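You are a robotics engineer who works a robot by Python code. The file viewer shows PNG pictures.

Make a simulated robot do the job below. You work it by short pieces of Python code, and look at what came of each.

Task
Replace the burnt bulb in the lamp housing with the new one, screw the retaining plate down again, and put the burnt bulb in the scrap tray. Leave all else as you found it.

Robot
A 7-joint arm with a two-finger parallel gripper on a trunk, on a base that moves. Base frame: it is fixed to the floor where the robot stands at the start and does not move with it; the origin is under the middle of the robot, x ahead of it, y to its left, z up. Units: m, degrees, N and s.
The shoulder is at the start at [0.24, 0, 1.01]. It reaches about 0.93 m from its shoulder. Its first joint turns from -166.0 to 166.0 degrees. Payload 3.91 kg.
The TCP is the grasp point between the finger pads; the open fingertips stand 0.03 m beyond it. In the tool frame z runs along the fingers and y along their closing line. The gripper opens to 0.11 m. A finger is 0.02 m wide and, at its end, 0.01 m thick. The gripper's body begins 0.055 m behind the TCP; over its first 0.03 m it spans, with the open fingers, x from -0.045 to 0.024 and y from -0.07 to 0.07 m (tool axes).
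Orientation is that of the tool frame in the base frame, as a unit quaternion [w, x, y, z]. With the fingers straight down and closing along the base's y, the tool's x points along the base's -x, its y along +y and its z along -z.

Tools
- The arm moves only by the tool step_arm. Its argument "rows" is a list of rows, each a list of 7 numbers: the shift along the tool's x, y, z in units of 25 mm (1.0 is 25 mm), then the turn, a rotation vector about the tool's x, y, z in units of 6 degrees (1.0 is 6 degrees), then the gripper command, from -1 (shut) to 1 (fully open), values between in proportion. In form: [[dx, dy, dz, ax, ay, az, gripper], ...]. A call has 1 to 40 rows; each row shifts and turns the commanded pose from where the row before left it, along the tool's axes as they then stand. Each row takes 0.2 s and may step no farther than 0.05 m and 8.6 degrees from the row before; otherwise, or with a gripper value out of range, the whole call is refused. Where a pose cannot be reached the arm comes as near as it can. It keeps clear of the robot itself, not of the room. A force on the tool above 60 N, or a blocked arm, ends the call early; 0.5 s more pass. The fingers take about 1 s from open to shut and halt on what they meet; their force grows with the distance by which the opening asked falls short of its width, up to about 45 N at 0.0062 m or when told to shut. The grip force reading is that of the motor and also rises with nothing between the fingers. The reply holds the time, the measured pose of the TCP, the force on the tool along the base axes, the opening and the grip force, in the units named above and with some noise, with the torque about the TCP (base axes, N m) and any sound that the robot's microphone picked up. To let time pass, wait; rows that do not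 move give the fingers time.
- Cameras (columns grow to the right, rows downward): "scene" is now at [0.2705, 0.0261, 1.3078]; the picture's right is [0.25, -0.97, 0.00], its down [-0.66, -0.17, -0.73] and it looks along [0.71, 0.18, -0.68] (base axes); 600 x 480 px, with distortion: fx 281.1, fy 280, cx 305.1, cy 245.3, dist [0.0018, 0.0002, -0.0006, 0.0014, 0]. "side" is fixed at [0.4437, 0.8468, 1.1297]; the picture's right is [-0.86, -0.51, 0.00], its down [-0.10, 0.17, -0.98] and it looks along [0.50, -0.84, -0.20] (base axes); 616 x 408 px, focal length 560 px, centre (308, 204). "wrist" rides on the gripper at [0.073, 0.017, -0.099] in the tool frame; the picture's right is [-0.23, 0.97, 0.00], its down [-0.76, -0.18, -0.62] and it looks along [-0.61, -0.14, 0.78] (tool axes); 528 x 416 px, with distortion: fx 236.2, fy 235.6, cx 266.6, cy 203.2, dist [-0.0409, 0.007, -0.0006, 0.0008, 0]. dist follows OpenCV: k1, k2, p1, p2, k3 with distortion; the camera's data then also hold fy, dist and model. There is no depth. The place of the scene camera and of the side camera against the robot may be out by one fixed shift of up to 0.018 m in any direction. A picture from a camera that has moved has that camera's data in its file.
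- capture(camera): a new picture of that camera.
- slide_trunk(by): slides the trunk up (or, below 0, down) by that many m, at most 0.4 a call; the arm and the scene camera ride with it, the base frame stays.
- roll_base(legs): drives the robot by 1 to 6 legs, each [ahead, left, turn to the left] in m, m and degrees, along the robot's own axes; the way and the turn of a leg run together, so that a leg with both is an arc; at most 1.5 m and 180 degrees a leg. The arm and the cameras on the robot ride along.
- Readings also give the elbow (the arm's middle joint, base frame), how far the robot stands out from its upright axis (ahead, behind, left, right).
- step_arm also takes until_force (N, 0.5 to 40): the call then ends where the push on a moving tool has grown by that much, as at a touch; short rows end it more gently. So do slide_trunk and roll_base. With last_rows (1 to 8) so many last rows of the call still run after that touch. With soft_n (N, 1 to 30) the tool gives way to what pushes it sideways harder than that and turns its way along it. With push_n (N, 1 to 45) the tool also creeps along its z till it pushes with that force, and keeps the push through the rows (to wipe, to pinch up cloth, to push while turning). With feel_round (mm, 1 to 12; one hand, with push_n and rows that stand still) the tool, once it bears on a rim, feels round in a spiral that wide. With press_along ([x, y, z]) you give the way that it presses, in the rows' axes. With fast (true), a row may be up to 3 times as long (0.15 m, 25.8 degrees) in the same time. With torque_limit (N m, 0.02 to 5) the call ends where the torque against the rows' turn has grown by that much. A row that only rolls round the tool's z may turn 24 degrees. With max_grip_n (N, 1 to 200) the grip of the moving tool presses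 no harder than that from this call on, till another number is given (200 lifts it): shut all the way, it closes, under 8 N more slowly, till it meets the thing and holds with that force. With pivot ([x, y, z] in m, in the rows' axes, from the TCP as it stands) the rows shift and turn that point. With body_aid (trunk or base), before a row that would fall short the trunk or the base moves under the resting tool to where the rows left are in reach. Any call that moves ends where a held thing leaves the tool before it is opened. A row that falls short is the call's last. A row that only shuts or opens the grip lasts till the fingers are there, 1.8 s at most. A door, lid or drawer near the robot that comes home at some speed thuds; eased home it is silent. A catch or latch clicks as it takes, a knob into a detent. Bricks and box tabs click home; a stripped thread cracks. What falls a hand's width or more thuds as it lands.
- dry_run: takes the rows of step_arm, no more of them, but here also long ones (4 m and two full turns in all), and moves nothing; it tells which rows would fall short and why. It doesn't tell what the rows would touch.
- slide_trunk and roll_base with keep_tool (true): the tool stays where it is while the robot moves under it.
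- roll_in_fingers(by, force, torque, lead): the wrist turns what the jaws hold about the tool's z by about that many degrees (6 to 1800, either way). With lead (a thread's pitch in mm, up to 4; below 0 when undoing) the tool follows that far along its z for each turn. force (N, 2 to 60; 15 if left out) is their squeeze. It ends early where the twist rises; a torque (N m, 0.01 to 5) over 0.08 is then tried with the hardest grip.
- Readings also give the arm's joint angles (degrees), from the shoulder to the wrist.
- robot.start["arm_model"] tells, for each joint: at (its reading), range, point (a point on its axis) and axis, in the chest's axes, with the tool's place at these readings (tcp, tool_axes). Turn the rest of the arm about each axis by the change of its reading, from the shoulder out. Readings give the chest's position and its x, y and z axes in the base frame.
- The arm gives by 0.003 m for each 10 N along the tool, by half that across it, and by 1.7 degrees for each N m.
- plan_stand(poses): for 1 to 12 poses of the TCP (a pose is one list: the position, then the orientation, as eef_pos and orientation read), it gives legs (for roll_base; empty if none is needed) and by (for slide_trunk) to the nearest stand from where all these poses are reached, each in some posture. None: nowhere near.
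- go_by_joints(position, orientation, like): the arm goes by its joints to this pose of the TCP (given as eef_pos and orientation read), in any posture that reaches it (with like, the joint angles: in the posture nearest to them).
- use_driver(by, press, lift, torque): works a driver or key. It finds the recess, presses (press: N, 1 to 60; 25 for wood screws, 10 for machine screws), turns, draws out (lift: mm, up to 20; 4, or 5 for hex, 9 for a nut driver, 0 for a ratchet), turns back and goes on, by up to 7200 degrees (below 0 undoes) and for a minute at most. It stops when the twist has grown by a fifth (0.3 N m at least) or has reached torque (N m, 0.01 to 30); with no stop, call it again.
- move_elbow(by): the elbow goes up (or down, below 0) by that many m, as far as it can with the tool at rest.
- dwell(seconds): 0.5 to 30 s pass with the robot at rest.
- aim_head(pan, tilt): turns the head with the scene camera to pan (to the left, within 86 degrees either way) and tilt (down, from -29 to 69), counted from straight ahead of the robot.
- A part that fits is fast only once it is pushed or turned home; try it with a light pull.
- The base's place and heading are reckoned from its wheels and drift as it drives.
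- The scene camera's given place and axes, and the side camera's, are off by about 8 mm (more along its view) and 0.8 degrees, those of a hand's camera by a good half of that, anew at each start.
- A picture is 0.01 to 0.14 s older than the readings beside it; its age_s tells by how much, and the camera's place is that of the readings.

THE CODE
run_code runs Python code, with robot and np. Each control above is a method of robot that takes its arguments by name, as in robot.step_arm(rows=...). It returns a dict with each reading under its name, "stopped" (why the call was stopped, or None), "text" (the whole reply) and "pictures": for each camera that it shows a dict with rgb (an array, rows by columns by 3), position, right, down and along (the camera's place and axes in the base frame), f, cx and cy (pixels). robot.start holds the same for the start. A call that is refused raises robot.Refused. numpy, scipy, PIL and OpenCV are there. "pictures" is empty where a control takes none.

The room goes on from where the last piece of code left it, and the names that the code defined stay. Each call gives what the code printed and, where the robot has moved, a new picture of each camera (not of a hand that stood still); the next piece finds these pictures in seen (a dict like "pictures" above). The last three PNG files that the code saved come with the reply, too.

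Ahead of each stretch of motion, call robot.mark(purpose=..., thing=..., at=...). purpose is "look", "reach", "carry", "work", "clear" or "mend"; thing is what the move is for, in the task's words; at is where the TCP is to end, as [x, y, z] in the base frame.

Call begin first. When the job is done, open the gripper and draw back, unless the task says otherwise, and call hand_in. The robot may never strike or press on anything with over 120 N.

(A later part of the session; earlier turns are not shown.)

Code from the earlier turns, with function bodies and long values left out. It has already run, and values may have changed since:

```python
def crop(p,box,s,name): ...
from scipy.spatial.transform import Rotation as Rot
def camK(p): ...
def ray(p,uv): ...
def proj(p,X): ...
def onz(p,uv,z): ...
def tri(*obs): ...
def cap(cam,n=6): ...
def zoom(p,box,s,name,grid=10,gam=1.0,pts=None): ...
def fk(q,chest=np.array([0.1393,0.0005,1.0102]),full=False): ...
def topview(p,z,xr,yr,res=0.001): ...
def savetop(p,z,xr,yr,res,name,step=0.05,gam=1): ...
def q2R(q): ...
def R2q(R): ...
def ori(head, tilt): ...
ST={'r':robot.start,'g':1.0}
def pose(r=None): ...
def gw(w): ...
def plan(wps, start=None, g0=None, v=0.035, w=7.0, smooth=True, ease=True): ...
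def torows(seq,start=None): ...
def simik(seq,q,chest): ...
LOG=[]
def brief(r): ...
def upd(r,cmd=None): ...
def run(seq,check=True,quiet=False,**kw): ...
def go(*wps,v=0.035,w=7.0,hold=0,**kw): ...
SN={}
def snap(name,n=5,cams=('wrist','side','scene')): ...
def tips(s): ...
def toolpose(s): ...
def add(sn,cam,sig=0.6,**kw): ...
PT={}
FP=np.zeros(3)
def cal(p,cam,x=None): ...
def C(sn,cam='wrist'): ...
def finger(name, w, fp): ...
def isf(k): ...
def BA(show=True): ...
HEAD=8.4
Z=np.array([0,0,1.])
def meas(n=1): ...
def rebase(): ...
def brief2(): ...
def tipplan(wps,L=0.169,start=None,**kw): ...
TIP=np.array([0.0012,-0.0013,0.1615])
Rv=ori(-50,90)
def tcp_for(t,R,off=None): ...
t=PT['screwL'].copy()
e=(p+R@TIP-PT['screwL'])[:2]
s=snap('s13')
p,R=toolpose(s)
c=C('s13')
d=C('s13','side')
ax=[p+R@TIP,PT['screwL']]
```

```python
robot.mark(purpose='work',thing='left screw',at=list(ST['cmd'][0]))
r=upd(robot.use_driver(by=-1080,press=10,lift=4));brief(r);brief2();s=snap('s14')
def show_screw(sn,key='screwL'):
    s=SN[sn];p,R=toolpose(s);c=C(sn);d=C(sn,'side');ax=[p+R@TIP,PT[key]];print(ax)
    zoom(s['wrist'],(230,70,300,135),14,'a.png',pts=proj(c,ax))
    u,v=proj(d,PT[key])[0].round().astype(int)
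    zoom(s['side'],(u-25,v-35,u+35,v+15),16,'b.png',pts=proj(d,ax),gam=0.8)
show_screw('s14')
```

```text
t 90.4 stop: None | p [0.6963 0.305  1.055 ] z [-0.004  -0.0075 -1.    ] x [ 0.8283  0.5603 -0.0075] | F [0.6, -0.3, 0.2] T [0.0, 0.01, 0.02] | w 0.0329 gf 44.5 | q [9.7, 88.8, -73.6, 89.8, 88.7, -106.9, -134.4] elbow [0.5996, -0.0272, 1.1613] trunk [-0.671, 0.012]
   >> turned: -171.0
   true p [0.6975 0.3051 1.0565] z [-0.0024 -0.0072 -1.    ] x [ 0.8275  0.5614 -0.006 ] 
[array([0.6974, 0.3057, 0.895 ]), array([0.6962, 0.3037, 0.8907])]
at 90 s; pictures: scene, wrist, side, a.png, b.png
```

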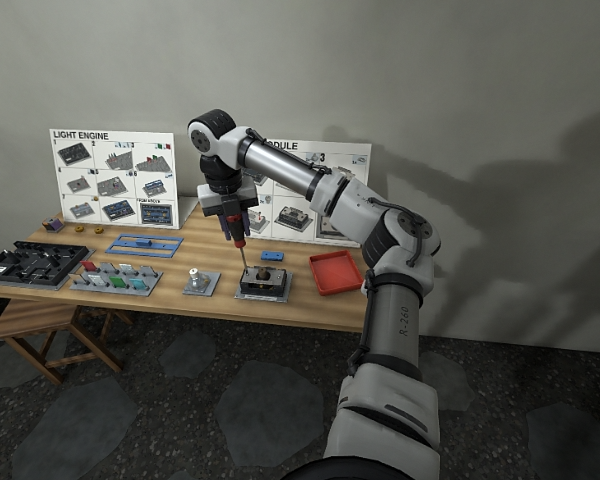

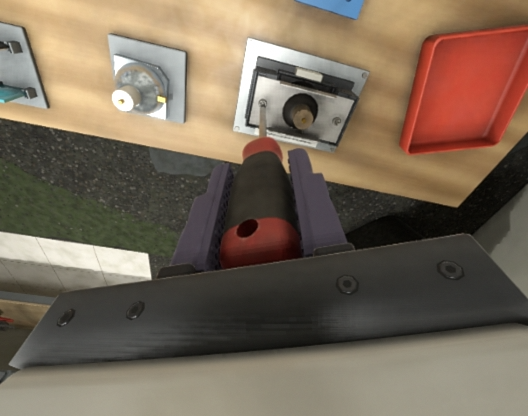

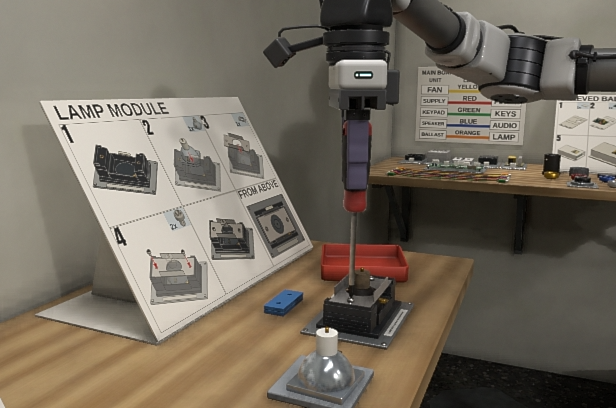

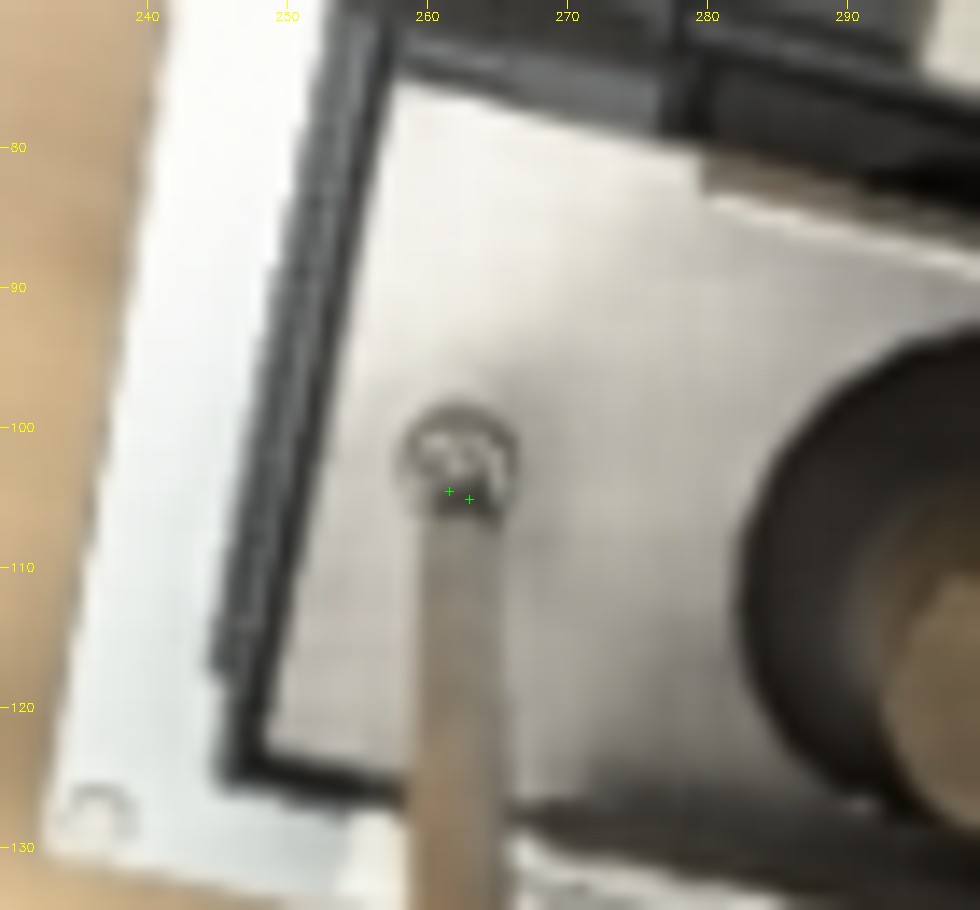

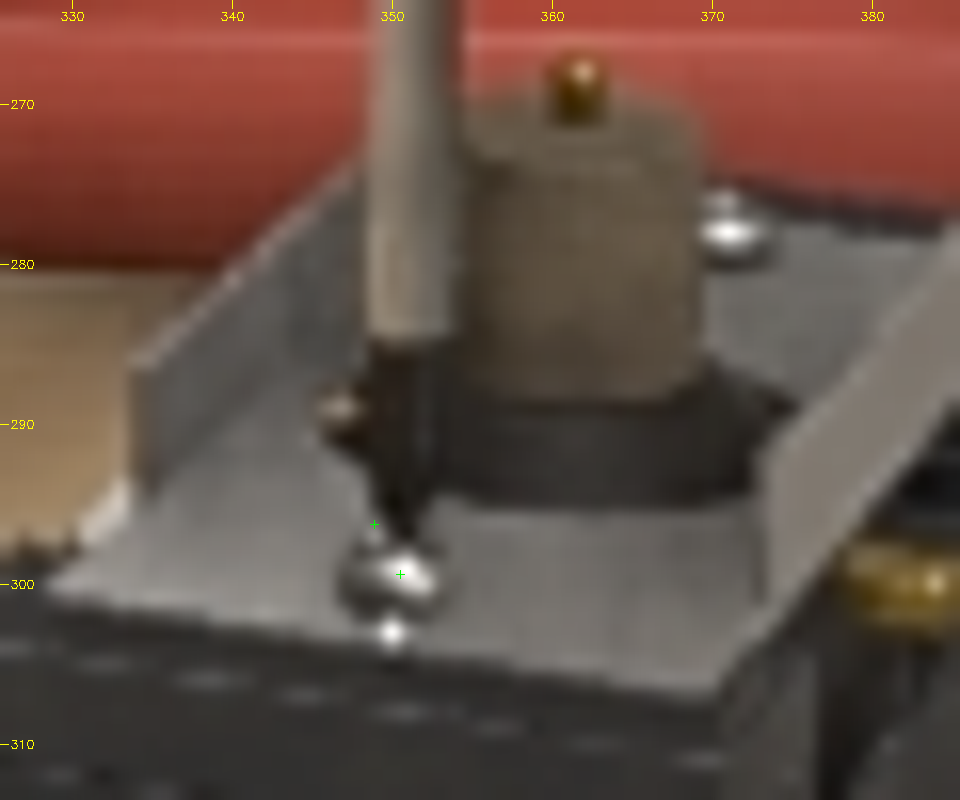

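```python
print(LOG[-1]['text'])
def both():
    p1,R1=pose();p2,R2=meas();R=Rot.from_matrix(np.array([R1,R2])).mean().as_matrix();return (p1+p2)/2,R
ST['cmd']=both();p,R=ST['cmd'];TIP=np.array([0.0014,-0.0006,0.1615])
Rv=ori(-110,90);t=PT['screwR'].copy();t[2]=0.898
wp=[(p+Z*0.035,ori(15,90),None),(tcp_for((PT['screwL']+PT['screwR'])/2*[1,1,0]+Z*0.94,ori(-40,90)),ori(-40,90),None),(tcp_for(t+Z*0.033,Rv),ori(-95,90),None),(tcp_for(t,Rv),Rv,None)]
robot.mark(purpose='reach',thing='right screw',at=list(wp[-1][0]))
go(*wp,v=0.013,w=8);brief2();snap('s15');show_screw('s15','screwR')
```

```text
time_s: 90.4
eef_pos: [0.6963, 0.305, 1.055]
orientation: [0.003, 0.956, 0.293, -0.003]
ft_force: [0.6, -0.3, 0.2]
wrist_torque: [0.0, 0.01, 0.02]
width: 0.0329
gripper_force: 44.5
joint angles: [9.7, 88.8, -73.6, 89.8, 88.7, -106.9, -134.4]
elbow: [0.5996, -0.0272, 1.1613]
trunk travel left (down, up): [-0.671, 0.012]
robot x, y, heading: [0.0004, -0.0008, 0.0]
stands out: [0.793, 0.34, 0.365, 0.34]
chest position: [0.1401, 0.0005, 1.1574]
chest axes: [[1.0, 0.0, 0.0], [0.0, 1.0, 0.0], [0.0, 0.0, 1.0]]
head pan, tilt: [14.6, 42.8]
turned: -171.0
t 94.9 stop: None | p [0.7064 0.2208 1.0593] z [ 0.0039 -0.0021 -1.    ] x [-0.3412 -0.94    0.0007] | F [0.1, 0.1, -1.9] T [0.01, -0.01, 0.0] | w 0.0329 gf 44.9 | q [24.7, 103.0, -85.9, 97.8, 103.1, -92.2, 3.8] elbow [0.572, -0.1134, 1.2441] trunk [-0.672, 0.01]
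   >> joints allow a turn about the tool's z of: [170.0, -170.0]
   err [-1.4368 -1.5657 -0.2   ] [-0.122  -0.2253  0.0497]
   true p [0.706  0.2207 1.0599] z [ 0.0051 -0.0011 -1.    ] x [-0.34   -0.9404 -0.0008] ('err', array([-1.8, -1.7,  0.4]), array([-0.06, -0.29,  0.12]))
[array([0.7069, 0.219 , 0.8984]), array([0.7079, 0.2208, 0.8906])]
at 95 s; pictures: scene, wrist, side, a.png, b.png
```

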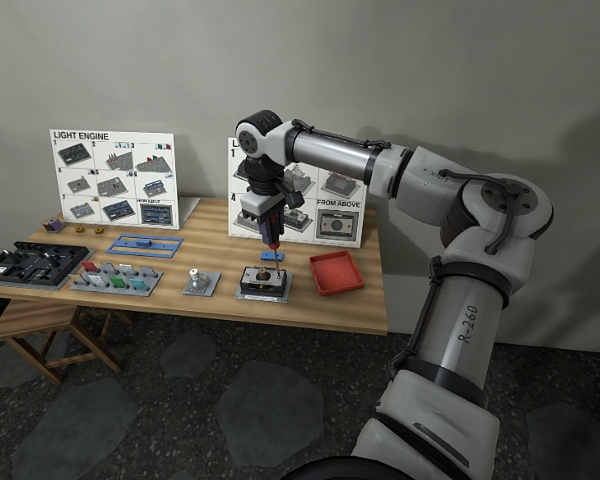

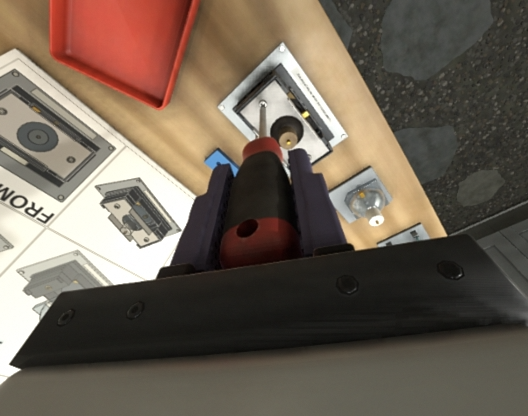

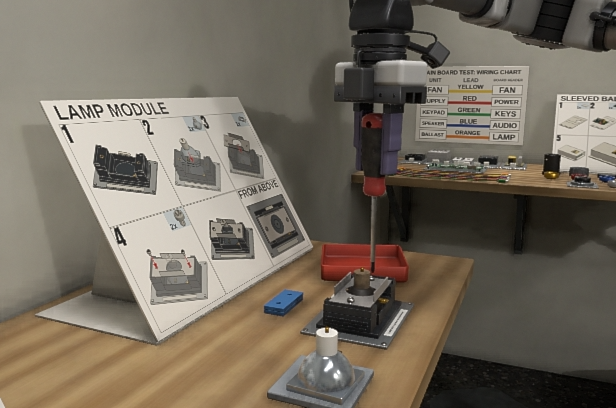

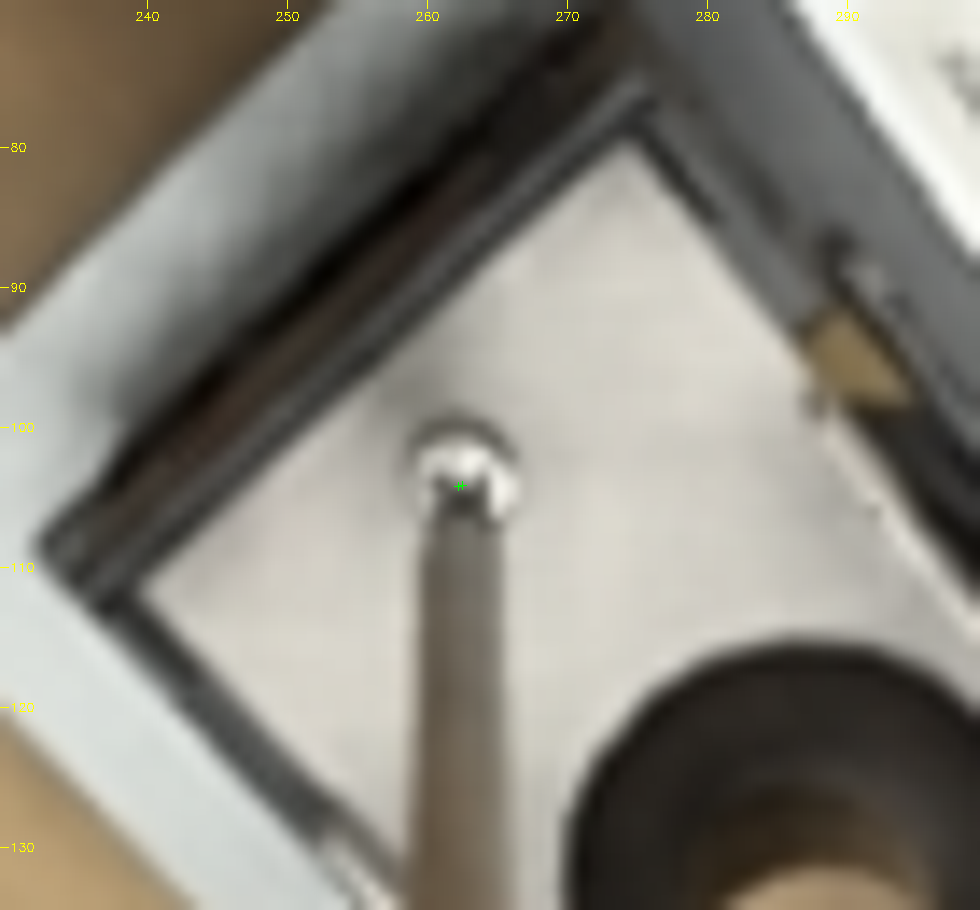

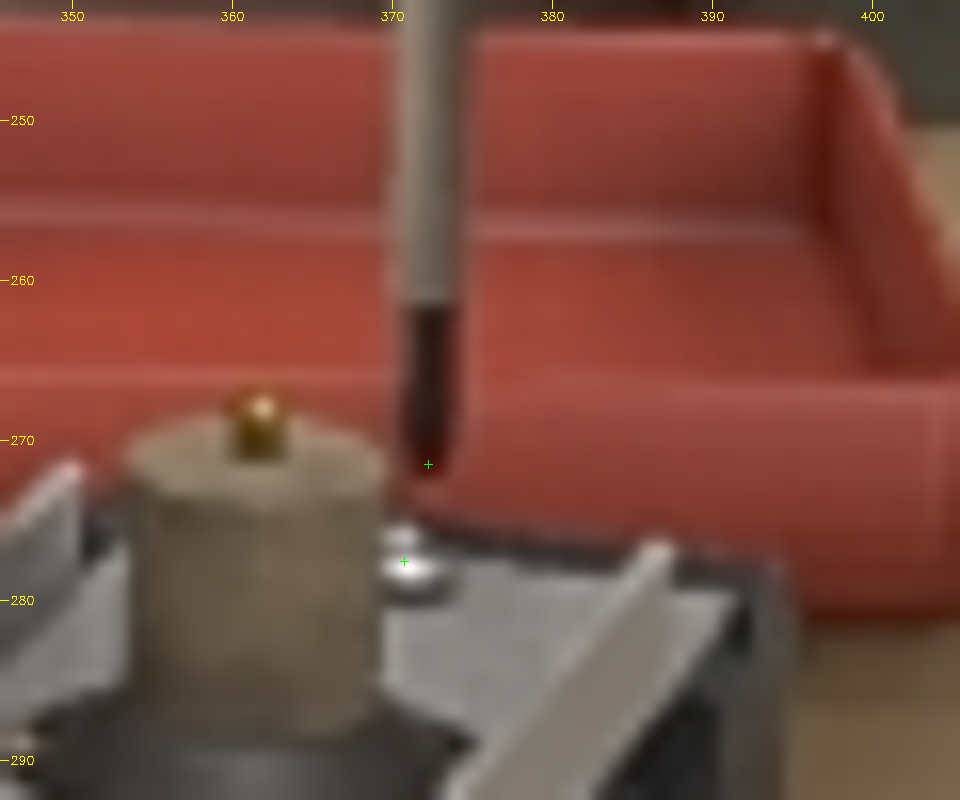

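```python
p,R=ST['cmd'];go((p+np.array([0.0011,0.001,-0.001]),R,None),quiet=True)
robot.mark(purpose='work',thing='right screw',at=list(ST['cmd'][0]))
r=upd(robot.use_driver(by=-180,press=10,lift=4));brief(r);brief2();snap('s16');show_screw('s16','screwR')
```

```text
t 123.1 stop: None | p [0.709  0.2207 1.0515] z [ 0.0019  0.007  -1.    ] x [-0.1284 -0.9917 -0.0071] | F [-1.2, 0.8, -1.0] T [0.02, -0.02, 0.03] | w 0.0329 gf 45.1 | q [24.2, 96.6, -81.7, 97.8, 97.8, -96.9, -8.0] elbow [0.5812, -0.1143, 1.2095] trunk [-0.674, 0.009]
   >> turned: -179.0
   true p [0.7081 0.2201 1.0515] z [-0.0004  0.0067 -1.    ] x [-0.1276 -0.9918 -0.0066] 
[array([0.7085, 0.2197, 0.89  ]), array([0.7079, 0.2208, 0.8906])]
at 123 s; pictures: scene, wrist, side, a.png, b.png
```

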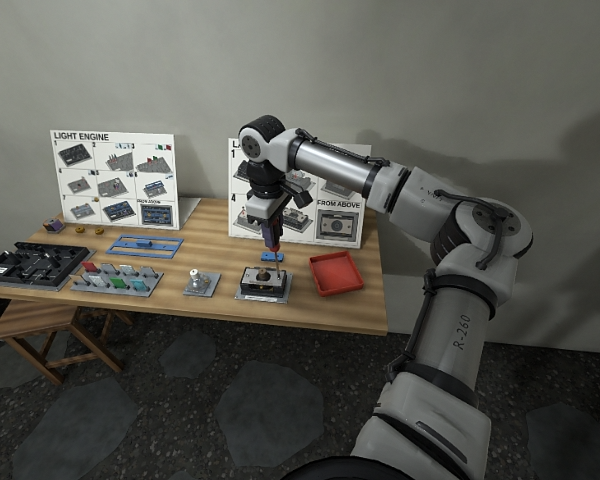

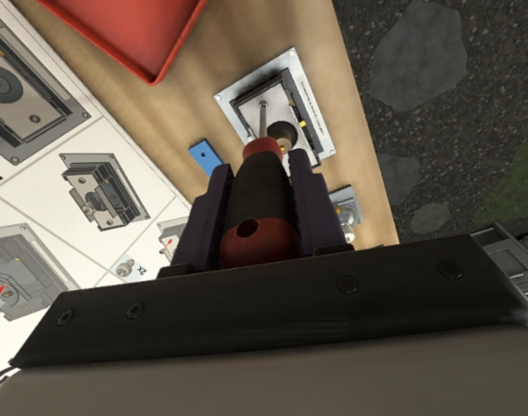

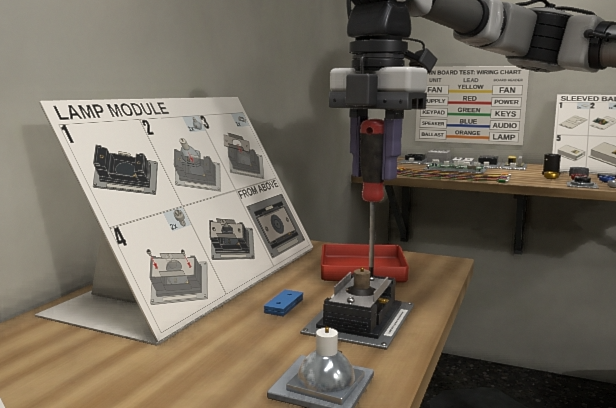

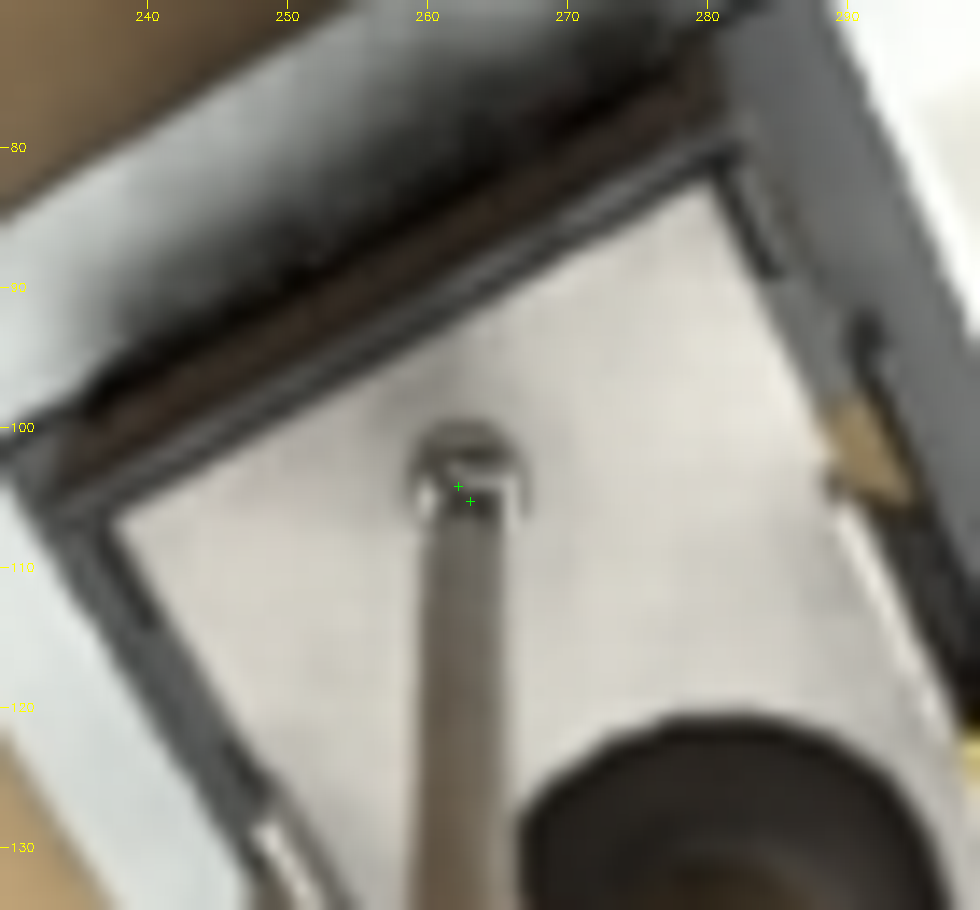

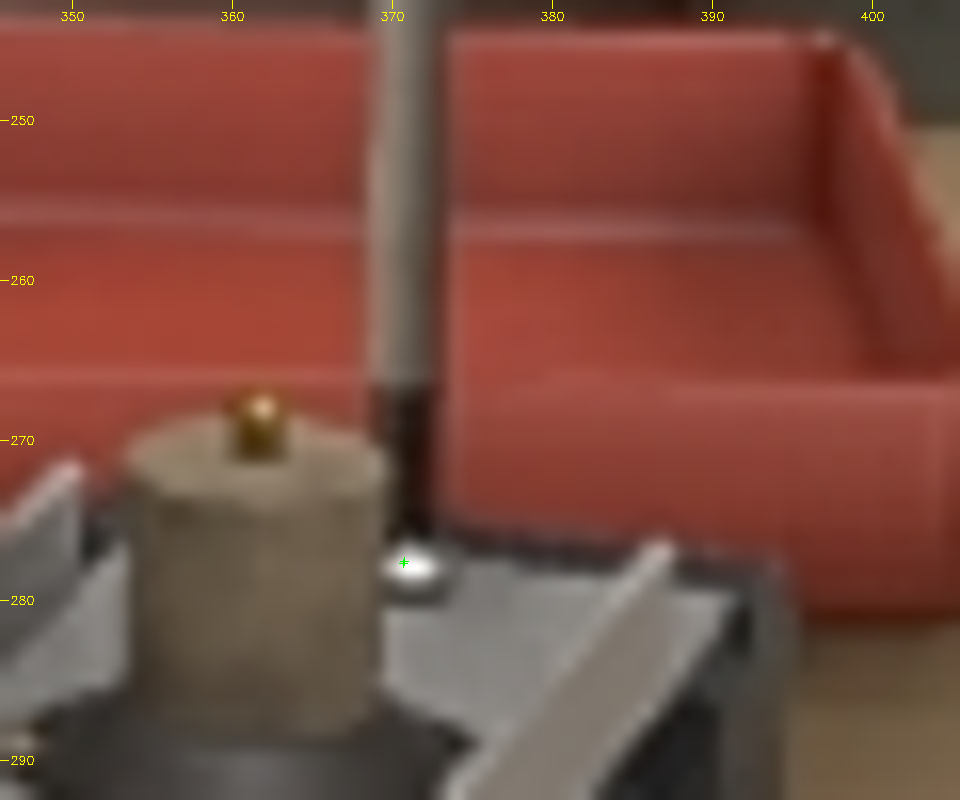

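```python
ST['cmd']=both();p,R=ST['cmd'];L=0.1615;tip0=p+R[:,2]*L
Rp=ori(HEAD,4.8);pp=np.array([0.6015,0.5035,0.8675]);tp=pp+Rp[:,2]*L
seq=tipplan([(tip0+Z*0.05,None,None),(np.array([0.72,0.33,0.955]),ori(-45,90),None),(np.array([0.74,0.44,0.955]),ori(HEAD-10,72),None),(np.array([0.755,0.52,0.915]),ori(HEAD,45),None),(tp+Z*0.035,ori(HEAD,12),None),(tp+Z*0.008,Rp,None)],L=L,v=0.02,w=6)
robot.mark(purpose='carry',thing='screwdriver',at=list(pp))
print(len(seq));run(seq);brief2();s=snap('s17')
```

```text
33
t 130.1 stop: None | p [0.602  0.5032 0.8736] z [ 0.987   0.1409 -0.0778] x [0.0774 0.0083 0.997 ] | F [-0.4, -0.4, -1.4] T [-0.05, 0.05, -0.04] | w 0.0324 gf 45.1 | q [-34.9, 89.3, -130.8, 88.4, 20.9, -105.6, -45.2] elbow [0.521, 0.2276, 1.1248] trunk [-0.676, 0.007]
   >> joints allow a turn about the tool's z of: [270.0, -140.0]
   err [ 0.5 -0.3 -1.9] [ 0.201  -0.3145 -0.2872]
   true p [0.6015 0.5037 0.8752] z [ 0.9864  0.1435 -0.0796] x [0.079  0.0098 0.9968] ('err', array([ 0. ,  0.2, -0.3]), array([ 0.13, -0.22, -0.13]))
at 130 s; pictures: scene, wrist, side
```

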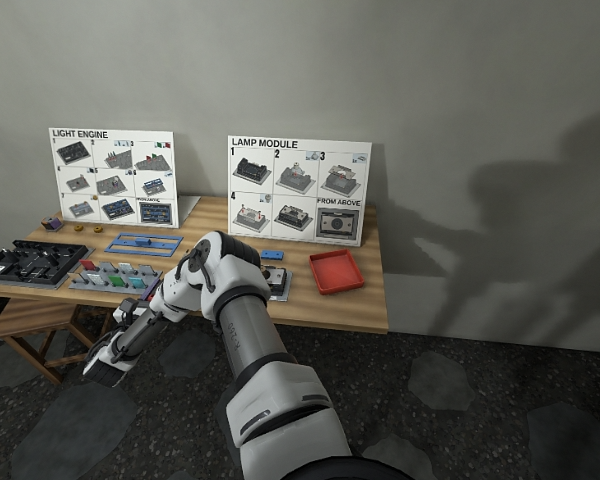

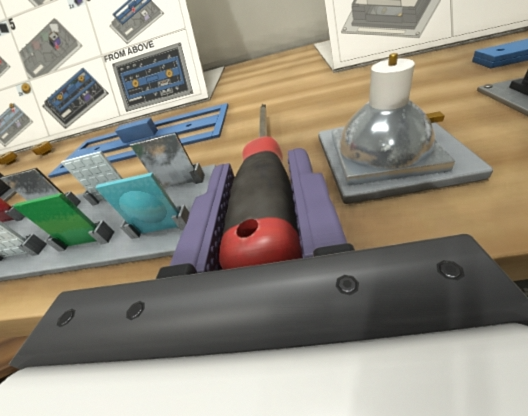

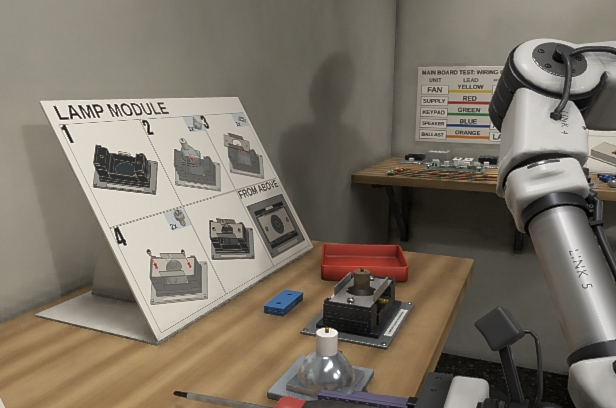

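```python
r=go((pp-Z*0.002,Rp,None),v=0.003,until_force=2.5,ease=False) if False else None
seq=plan([(pp-Z*0.002,Rp,None)],v=0.0025,ease=False);r=run(seq,until_force=2.5);brief2()
if ST['cmd'] is None: ST['cmd']=both()
PARK=ST['cmd']
robot.mark(purpose='clear',thing='screwdriver',at=list(PARK[0]+Z*0.05))
go((None,None,gw(0.05)),hold=2);s=snap('s18')
a=np.hstack([SN[k]['wrist']['rgb'][95:275,205:320] for k in ('s17','s18')]);zoom(a,(0,0,230,180),6,'a.png')
zoom(np.hstack([SN[k]['side']['rgb'][265:310,335:385] for k in ('s0','s18')]),(0,0,100,45),13,'b.png')
```

```text
t 131.7 stop: stopped in row 4: the force on the tool changed by as much as was asked; the commanded pose now lies on the row's line, as far along as the tool got | p [0.6012 0.504  0.8673] z [ 0.9865  0.1436 -0.0791] x [0.0787 0.0085 0.9969] | F [-0.4, 0.1, 1.3] T [-0.01, -0.01, -0.01] | w 0.0324 gf 45.4 | q [-35.1, 88.5, -131.0, 87.5, 20.5, -105.3, -45.0] elbow [0.5192, 0.2293, 1.1183] trunk [-0.668, 0.014]
   >> joints allow a turn about the tool's z of: [270.0, -140.0]
   >> stopped in row 4: the force on the tool changed by as much as was asked; the commanded pose now lies on the row's line, as far along as the tool got
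   err [-0.3  0.5  1.8] [ 0.202  -0.2364 -0.1318]
   true p [0.6011 0.5034 0.8679] z [ 0.9867  0.1412 -0.0807] x [0.0801 0.0105 0.9967] 
t 132.9 stop: None | p [0.6012 0.504  0.8673] z [ 0.9865  0.1436 -0.0791] x [0.0787 0.0085 0.9969] | F [0.0, 0.5, 0.2] T [0.01, 0.0, 0.0] | w 0.0504 gf 0.0 | q [-35.1, 88.4, -131.0, 87.5, 20.5, -105.3, -45.0] elbow [0.5192, 0.2293, 1.1183] trunk [-0.668, 0.014]
   >> mean force: [0.13, -0.01, -0.01]
   >> joints allow a turn about the tool's z of: [270.0, -140.0]
   err [ 0.0354  0.2779 -0.2806] [ 0.0611 -0.039   0.0641]
at 133 s; pictures: scene, wrist, side, a.png, b.png
```

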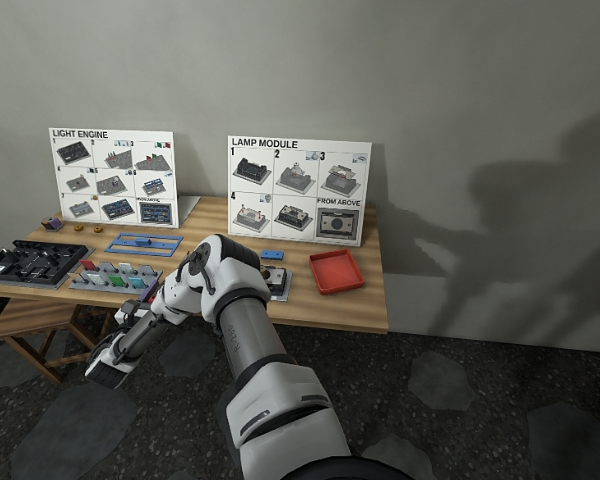

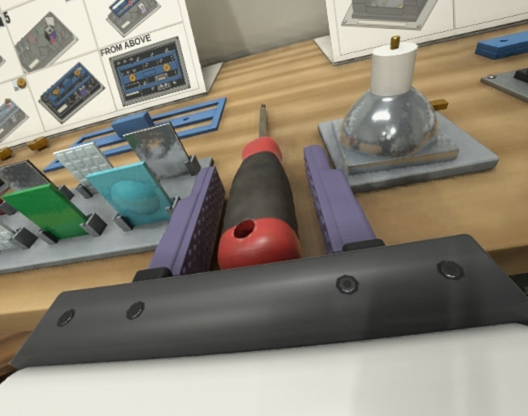

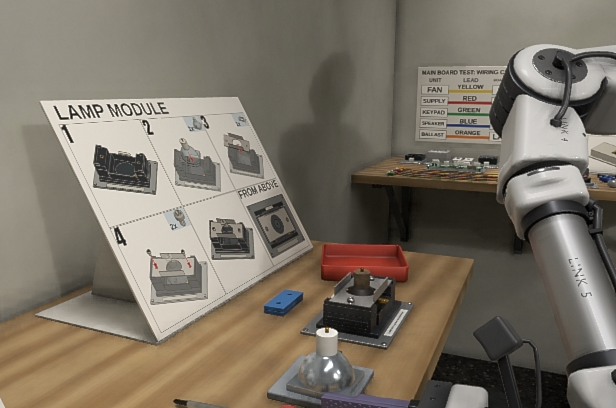

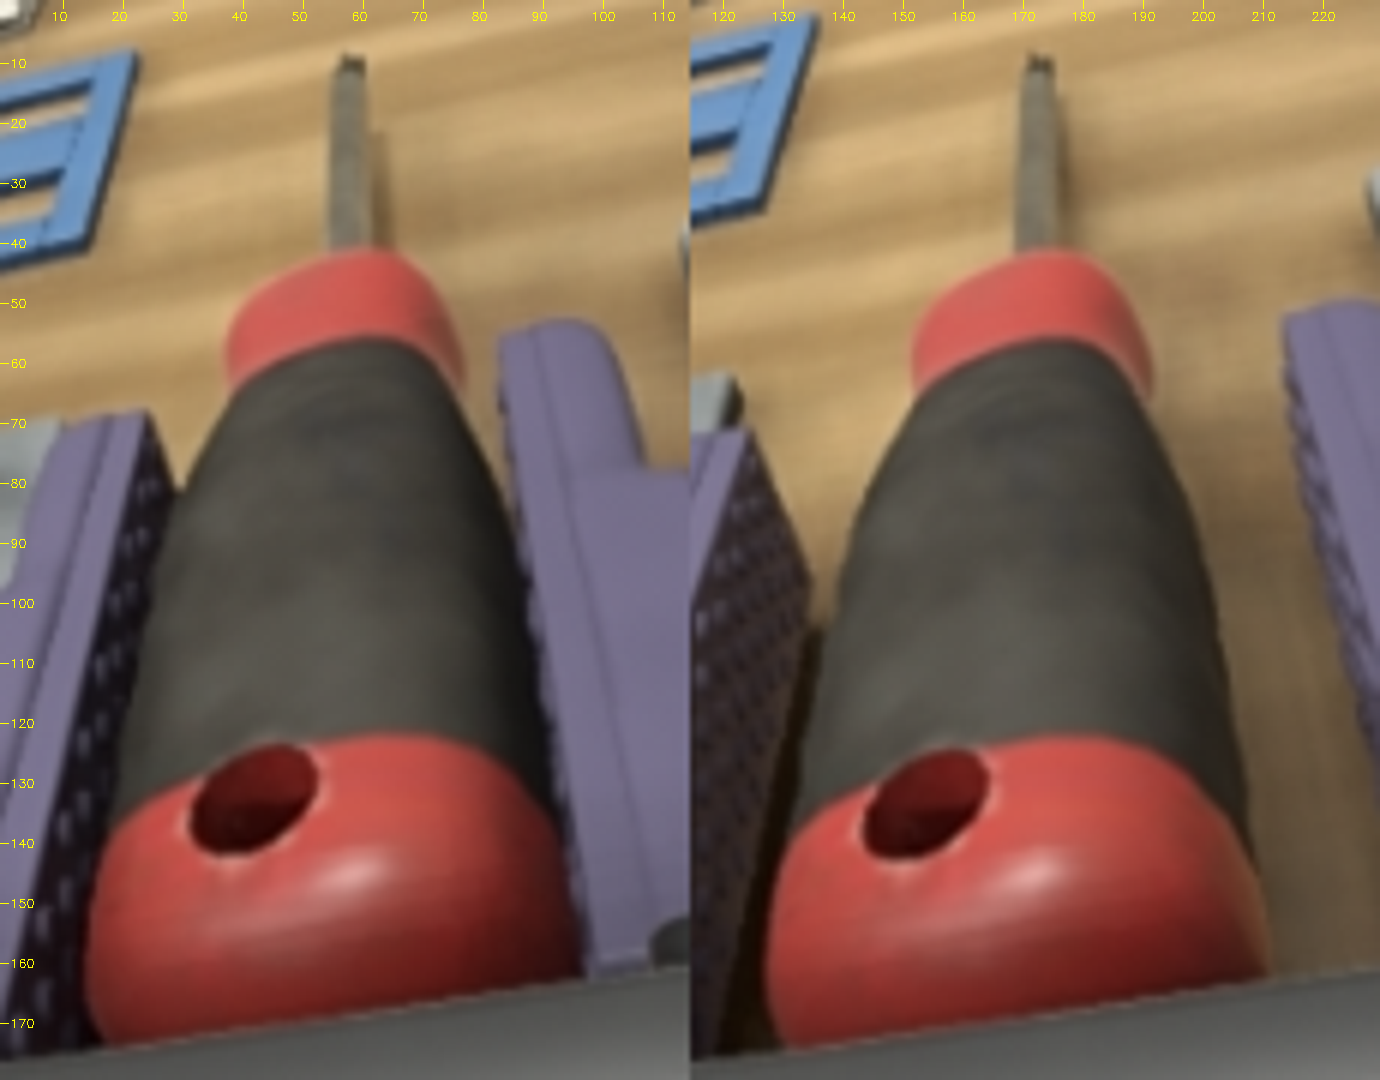

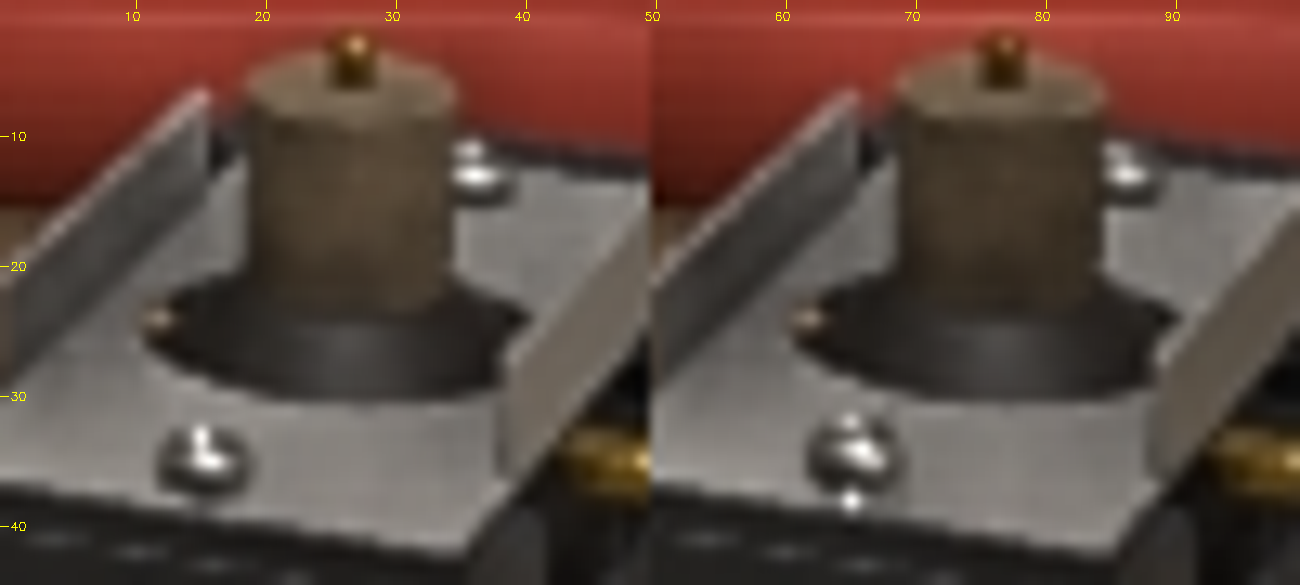

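```python
HH=8.1;Rs=ori(HH-90,90);p,R=ST['cmd']
t=PT['screwL'].copy();t[2]=0.889+0.03+0.022
robot.mark(purpose='reach',thing='left screw',at=[t[0],t[1],0.92])
go((p+Z*0.05,ori(HEAD,8),gw(0.05)),(np.array([0.63,0.47,0.99]),ori(HEAD,45),gw(0.04)),(np.array([0.68,0.36,1.0]),ori(-30,85),gw(0.025)),(t+Z*0.025,ori(HH-80,90),gw(0.02)),(t,Rs,gw(0.02)),v=0.028,w=7.5);brief2()
s=snap('s19');c=C('s19');p,R=toolpose(s)
zoom(s['wrist'],(170,0,400,240),5,'a.png',pts=proj(c,[PT['screwL'],PT['screwR'],PT['oldpin']]))
zoom(s['side'],(315,230,405,320),12,'b.png',gam=0.8,pts=proj(C('s19','side'),[p+R@finger(k,s['width'],FP) for k in ('fPP','fPM','fMP','fMM')]))
```

```text
t 138.1 stop: None | p [0.6974 0.3048 0.9411] z [-0.0026 -0.003  -1.    ] x [ 0.1396 -0.9902  0.0026] | F [0.7, -1.0, 0.4] T [-0.01, 0.0, 0.01] | w 0.0206 gf 0.0 | q [12.4, 86.1, -89.3, 92.1, 86.2, -91.0, -18.4] elbow [0.598, -0.0436, 1.1424] trunk [-0.668, 0.014]
   >> joints allow a turn about the tool's z of: [190.0, -150.0]
   err [1.2153 1.1285 0.1   ] [-0.1731  0.1502 -0.0731]
   true p [0.6964 0.3041 0.941 ] z [-0.0018 -0.0019 -1.    ] x [ 0.1404 -0.9901  0.0017] ('err', array([0.2, 0.4, 0. ]), array([-0.11,  0.1 , -0.03]))
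at 138 s; pictures: scene, wrist, side, a.png, b.png
```

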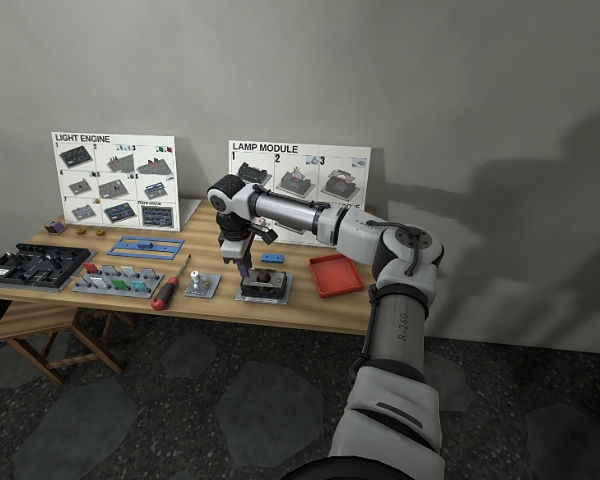

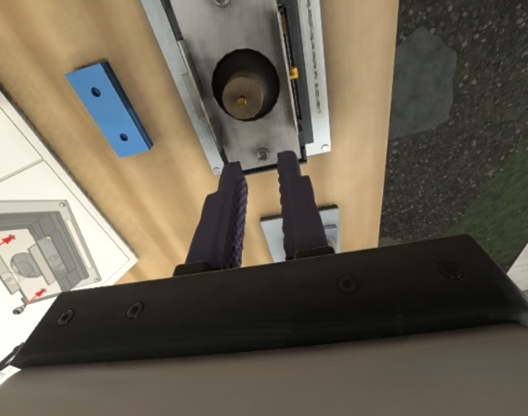

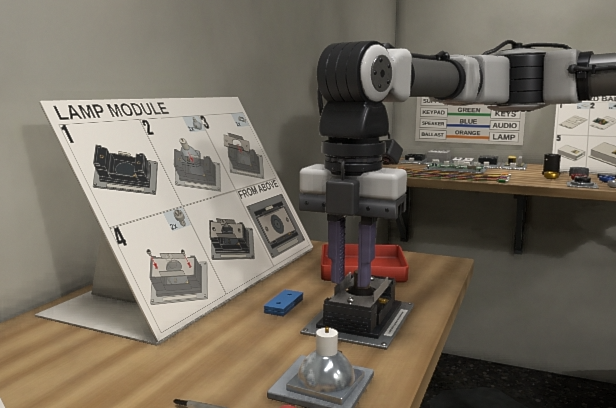

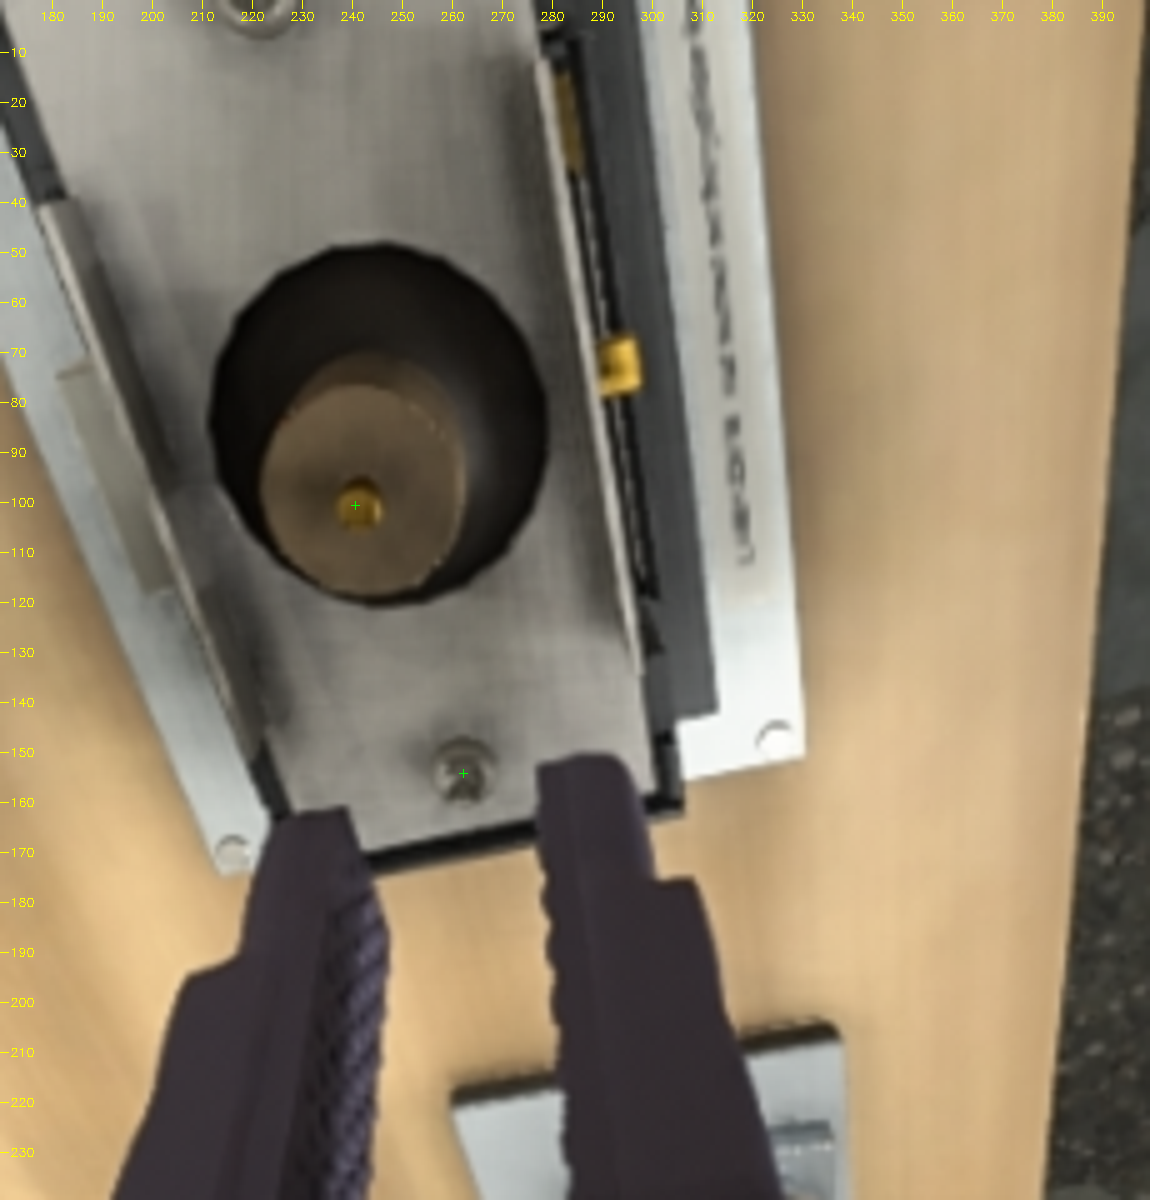

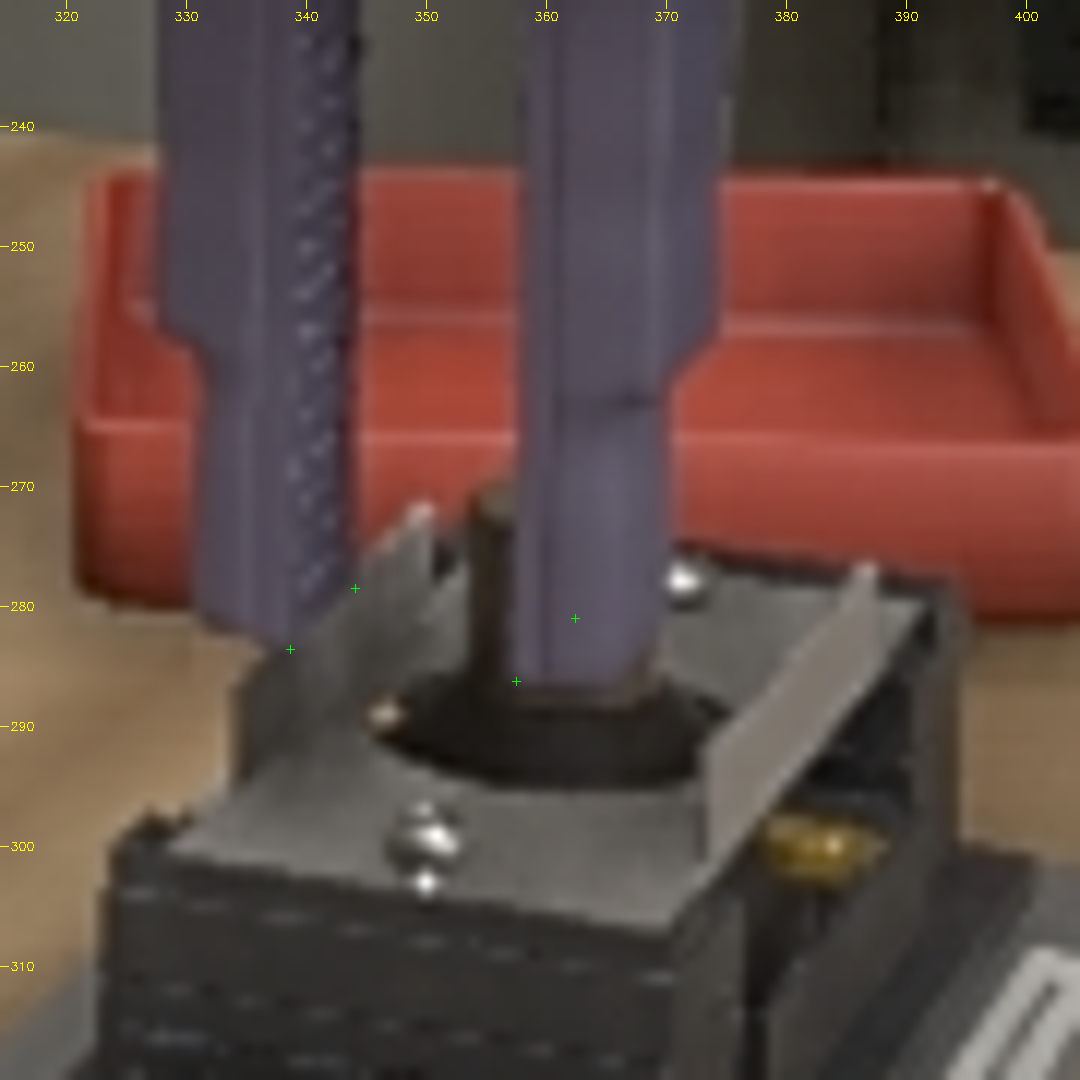

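```python
sd=cap('side',30)
zoom(sd,(318,288,382,318),20,'a.png',gam=0.55,grid=5)
zoom(sd,(345,266,400,296),22,'b.png',gam=0.55,grid=5)
w=cap('wrist',20)
zoom(w,(205,130,320,185),11,'c.png',gam=0.6,grid=5)
```

```text
at 138 s; pictures: a.png, b.png, c.png
```

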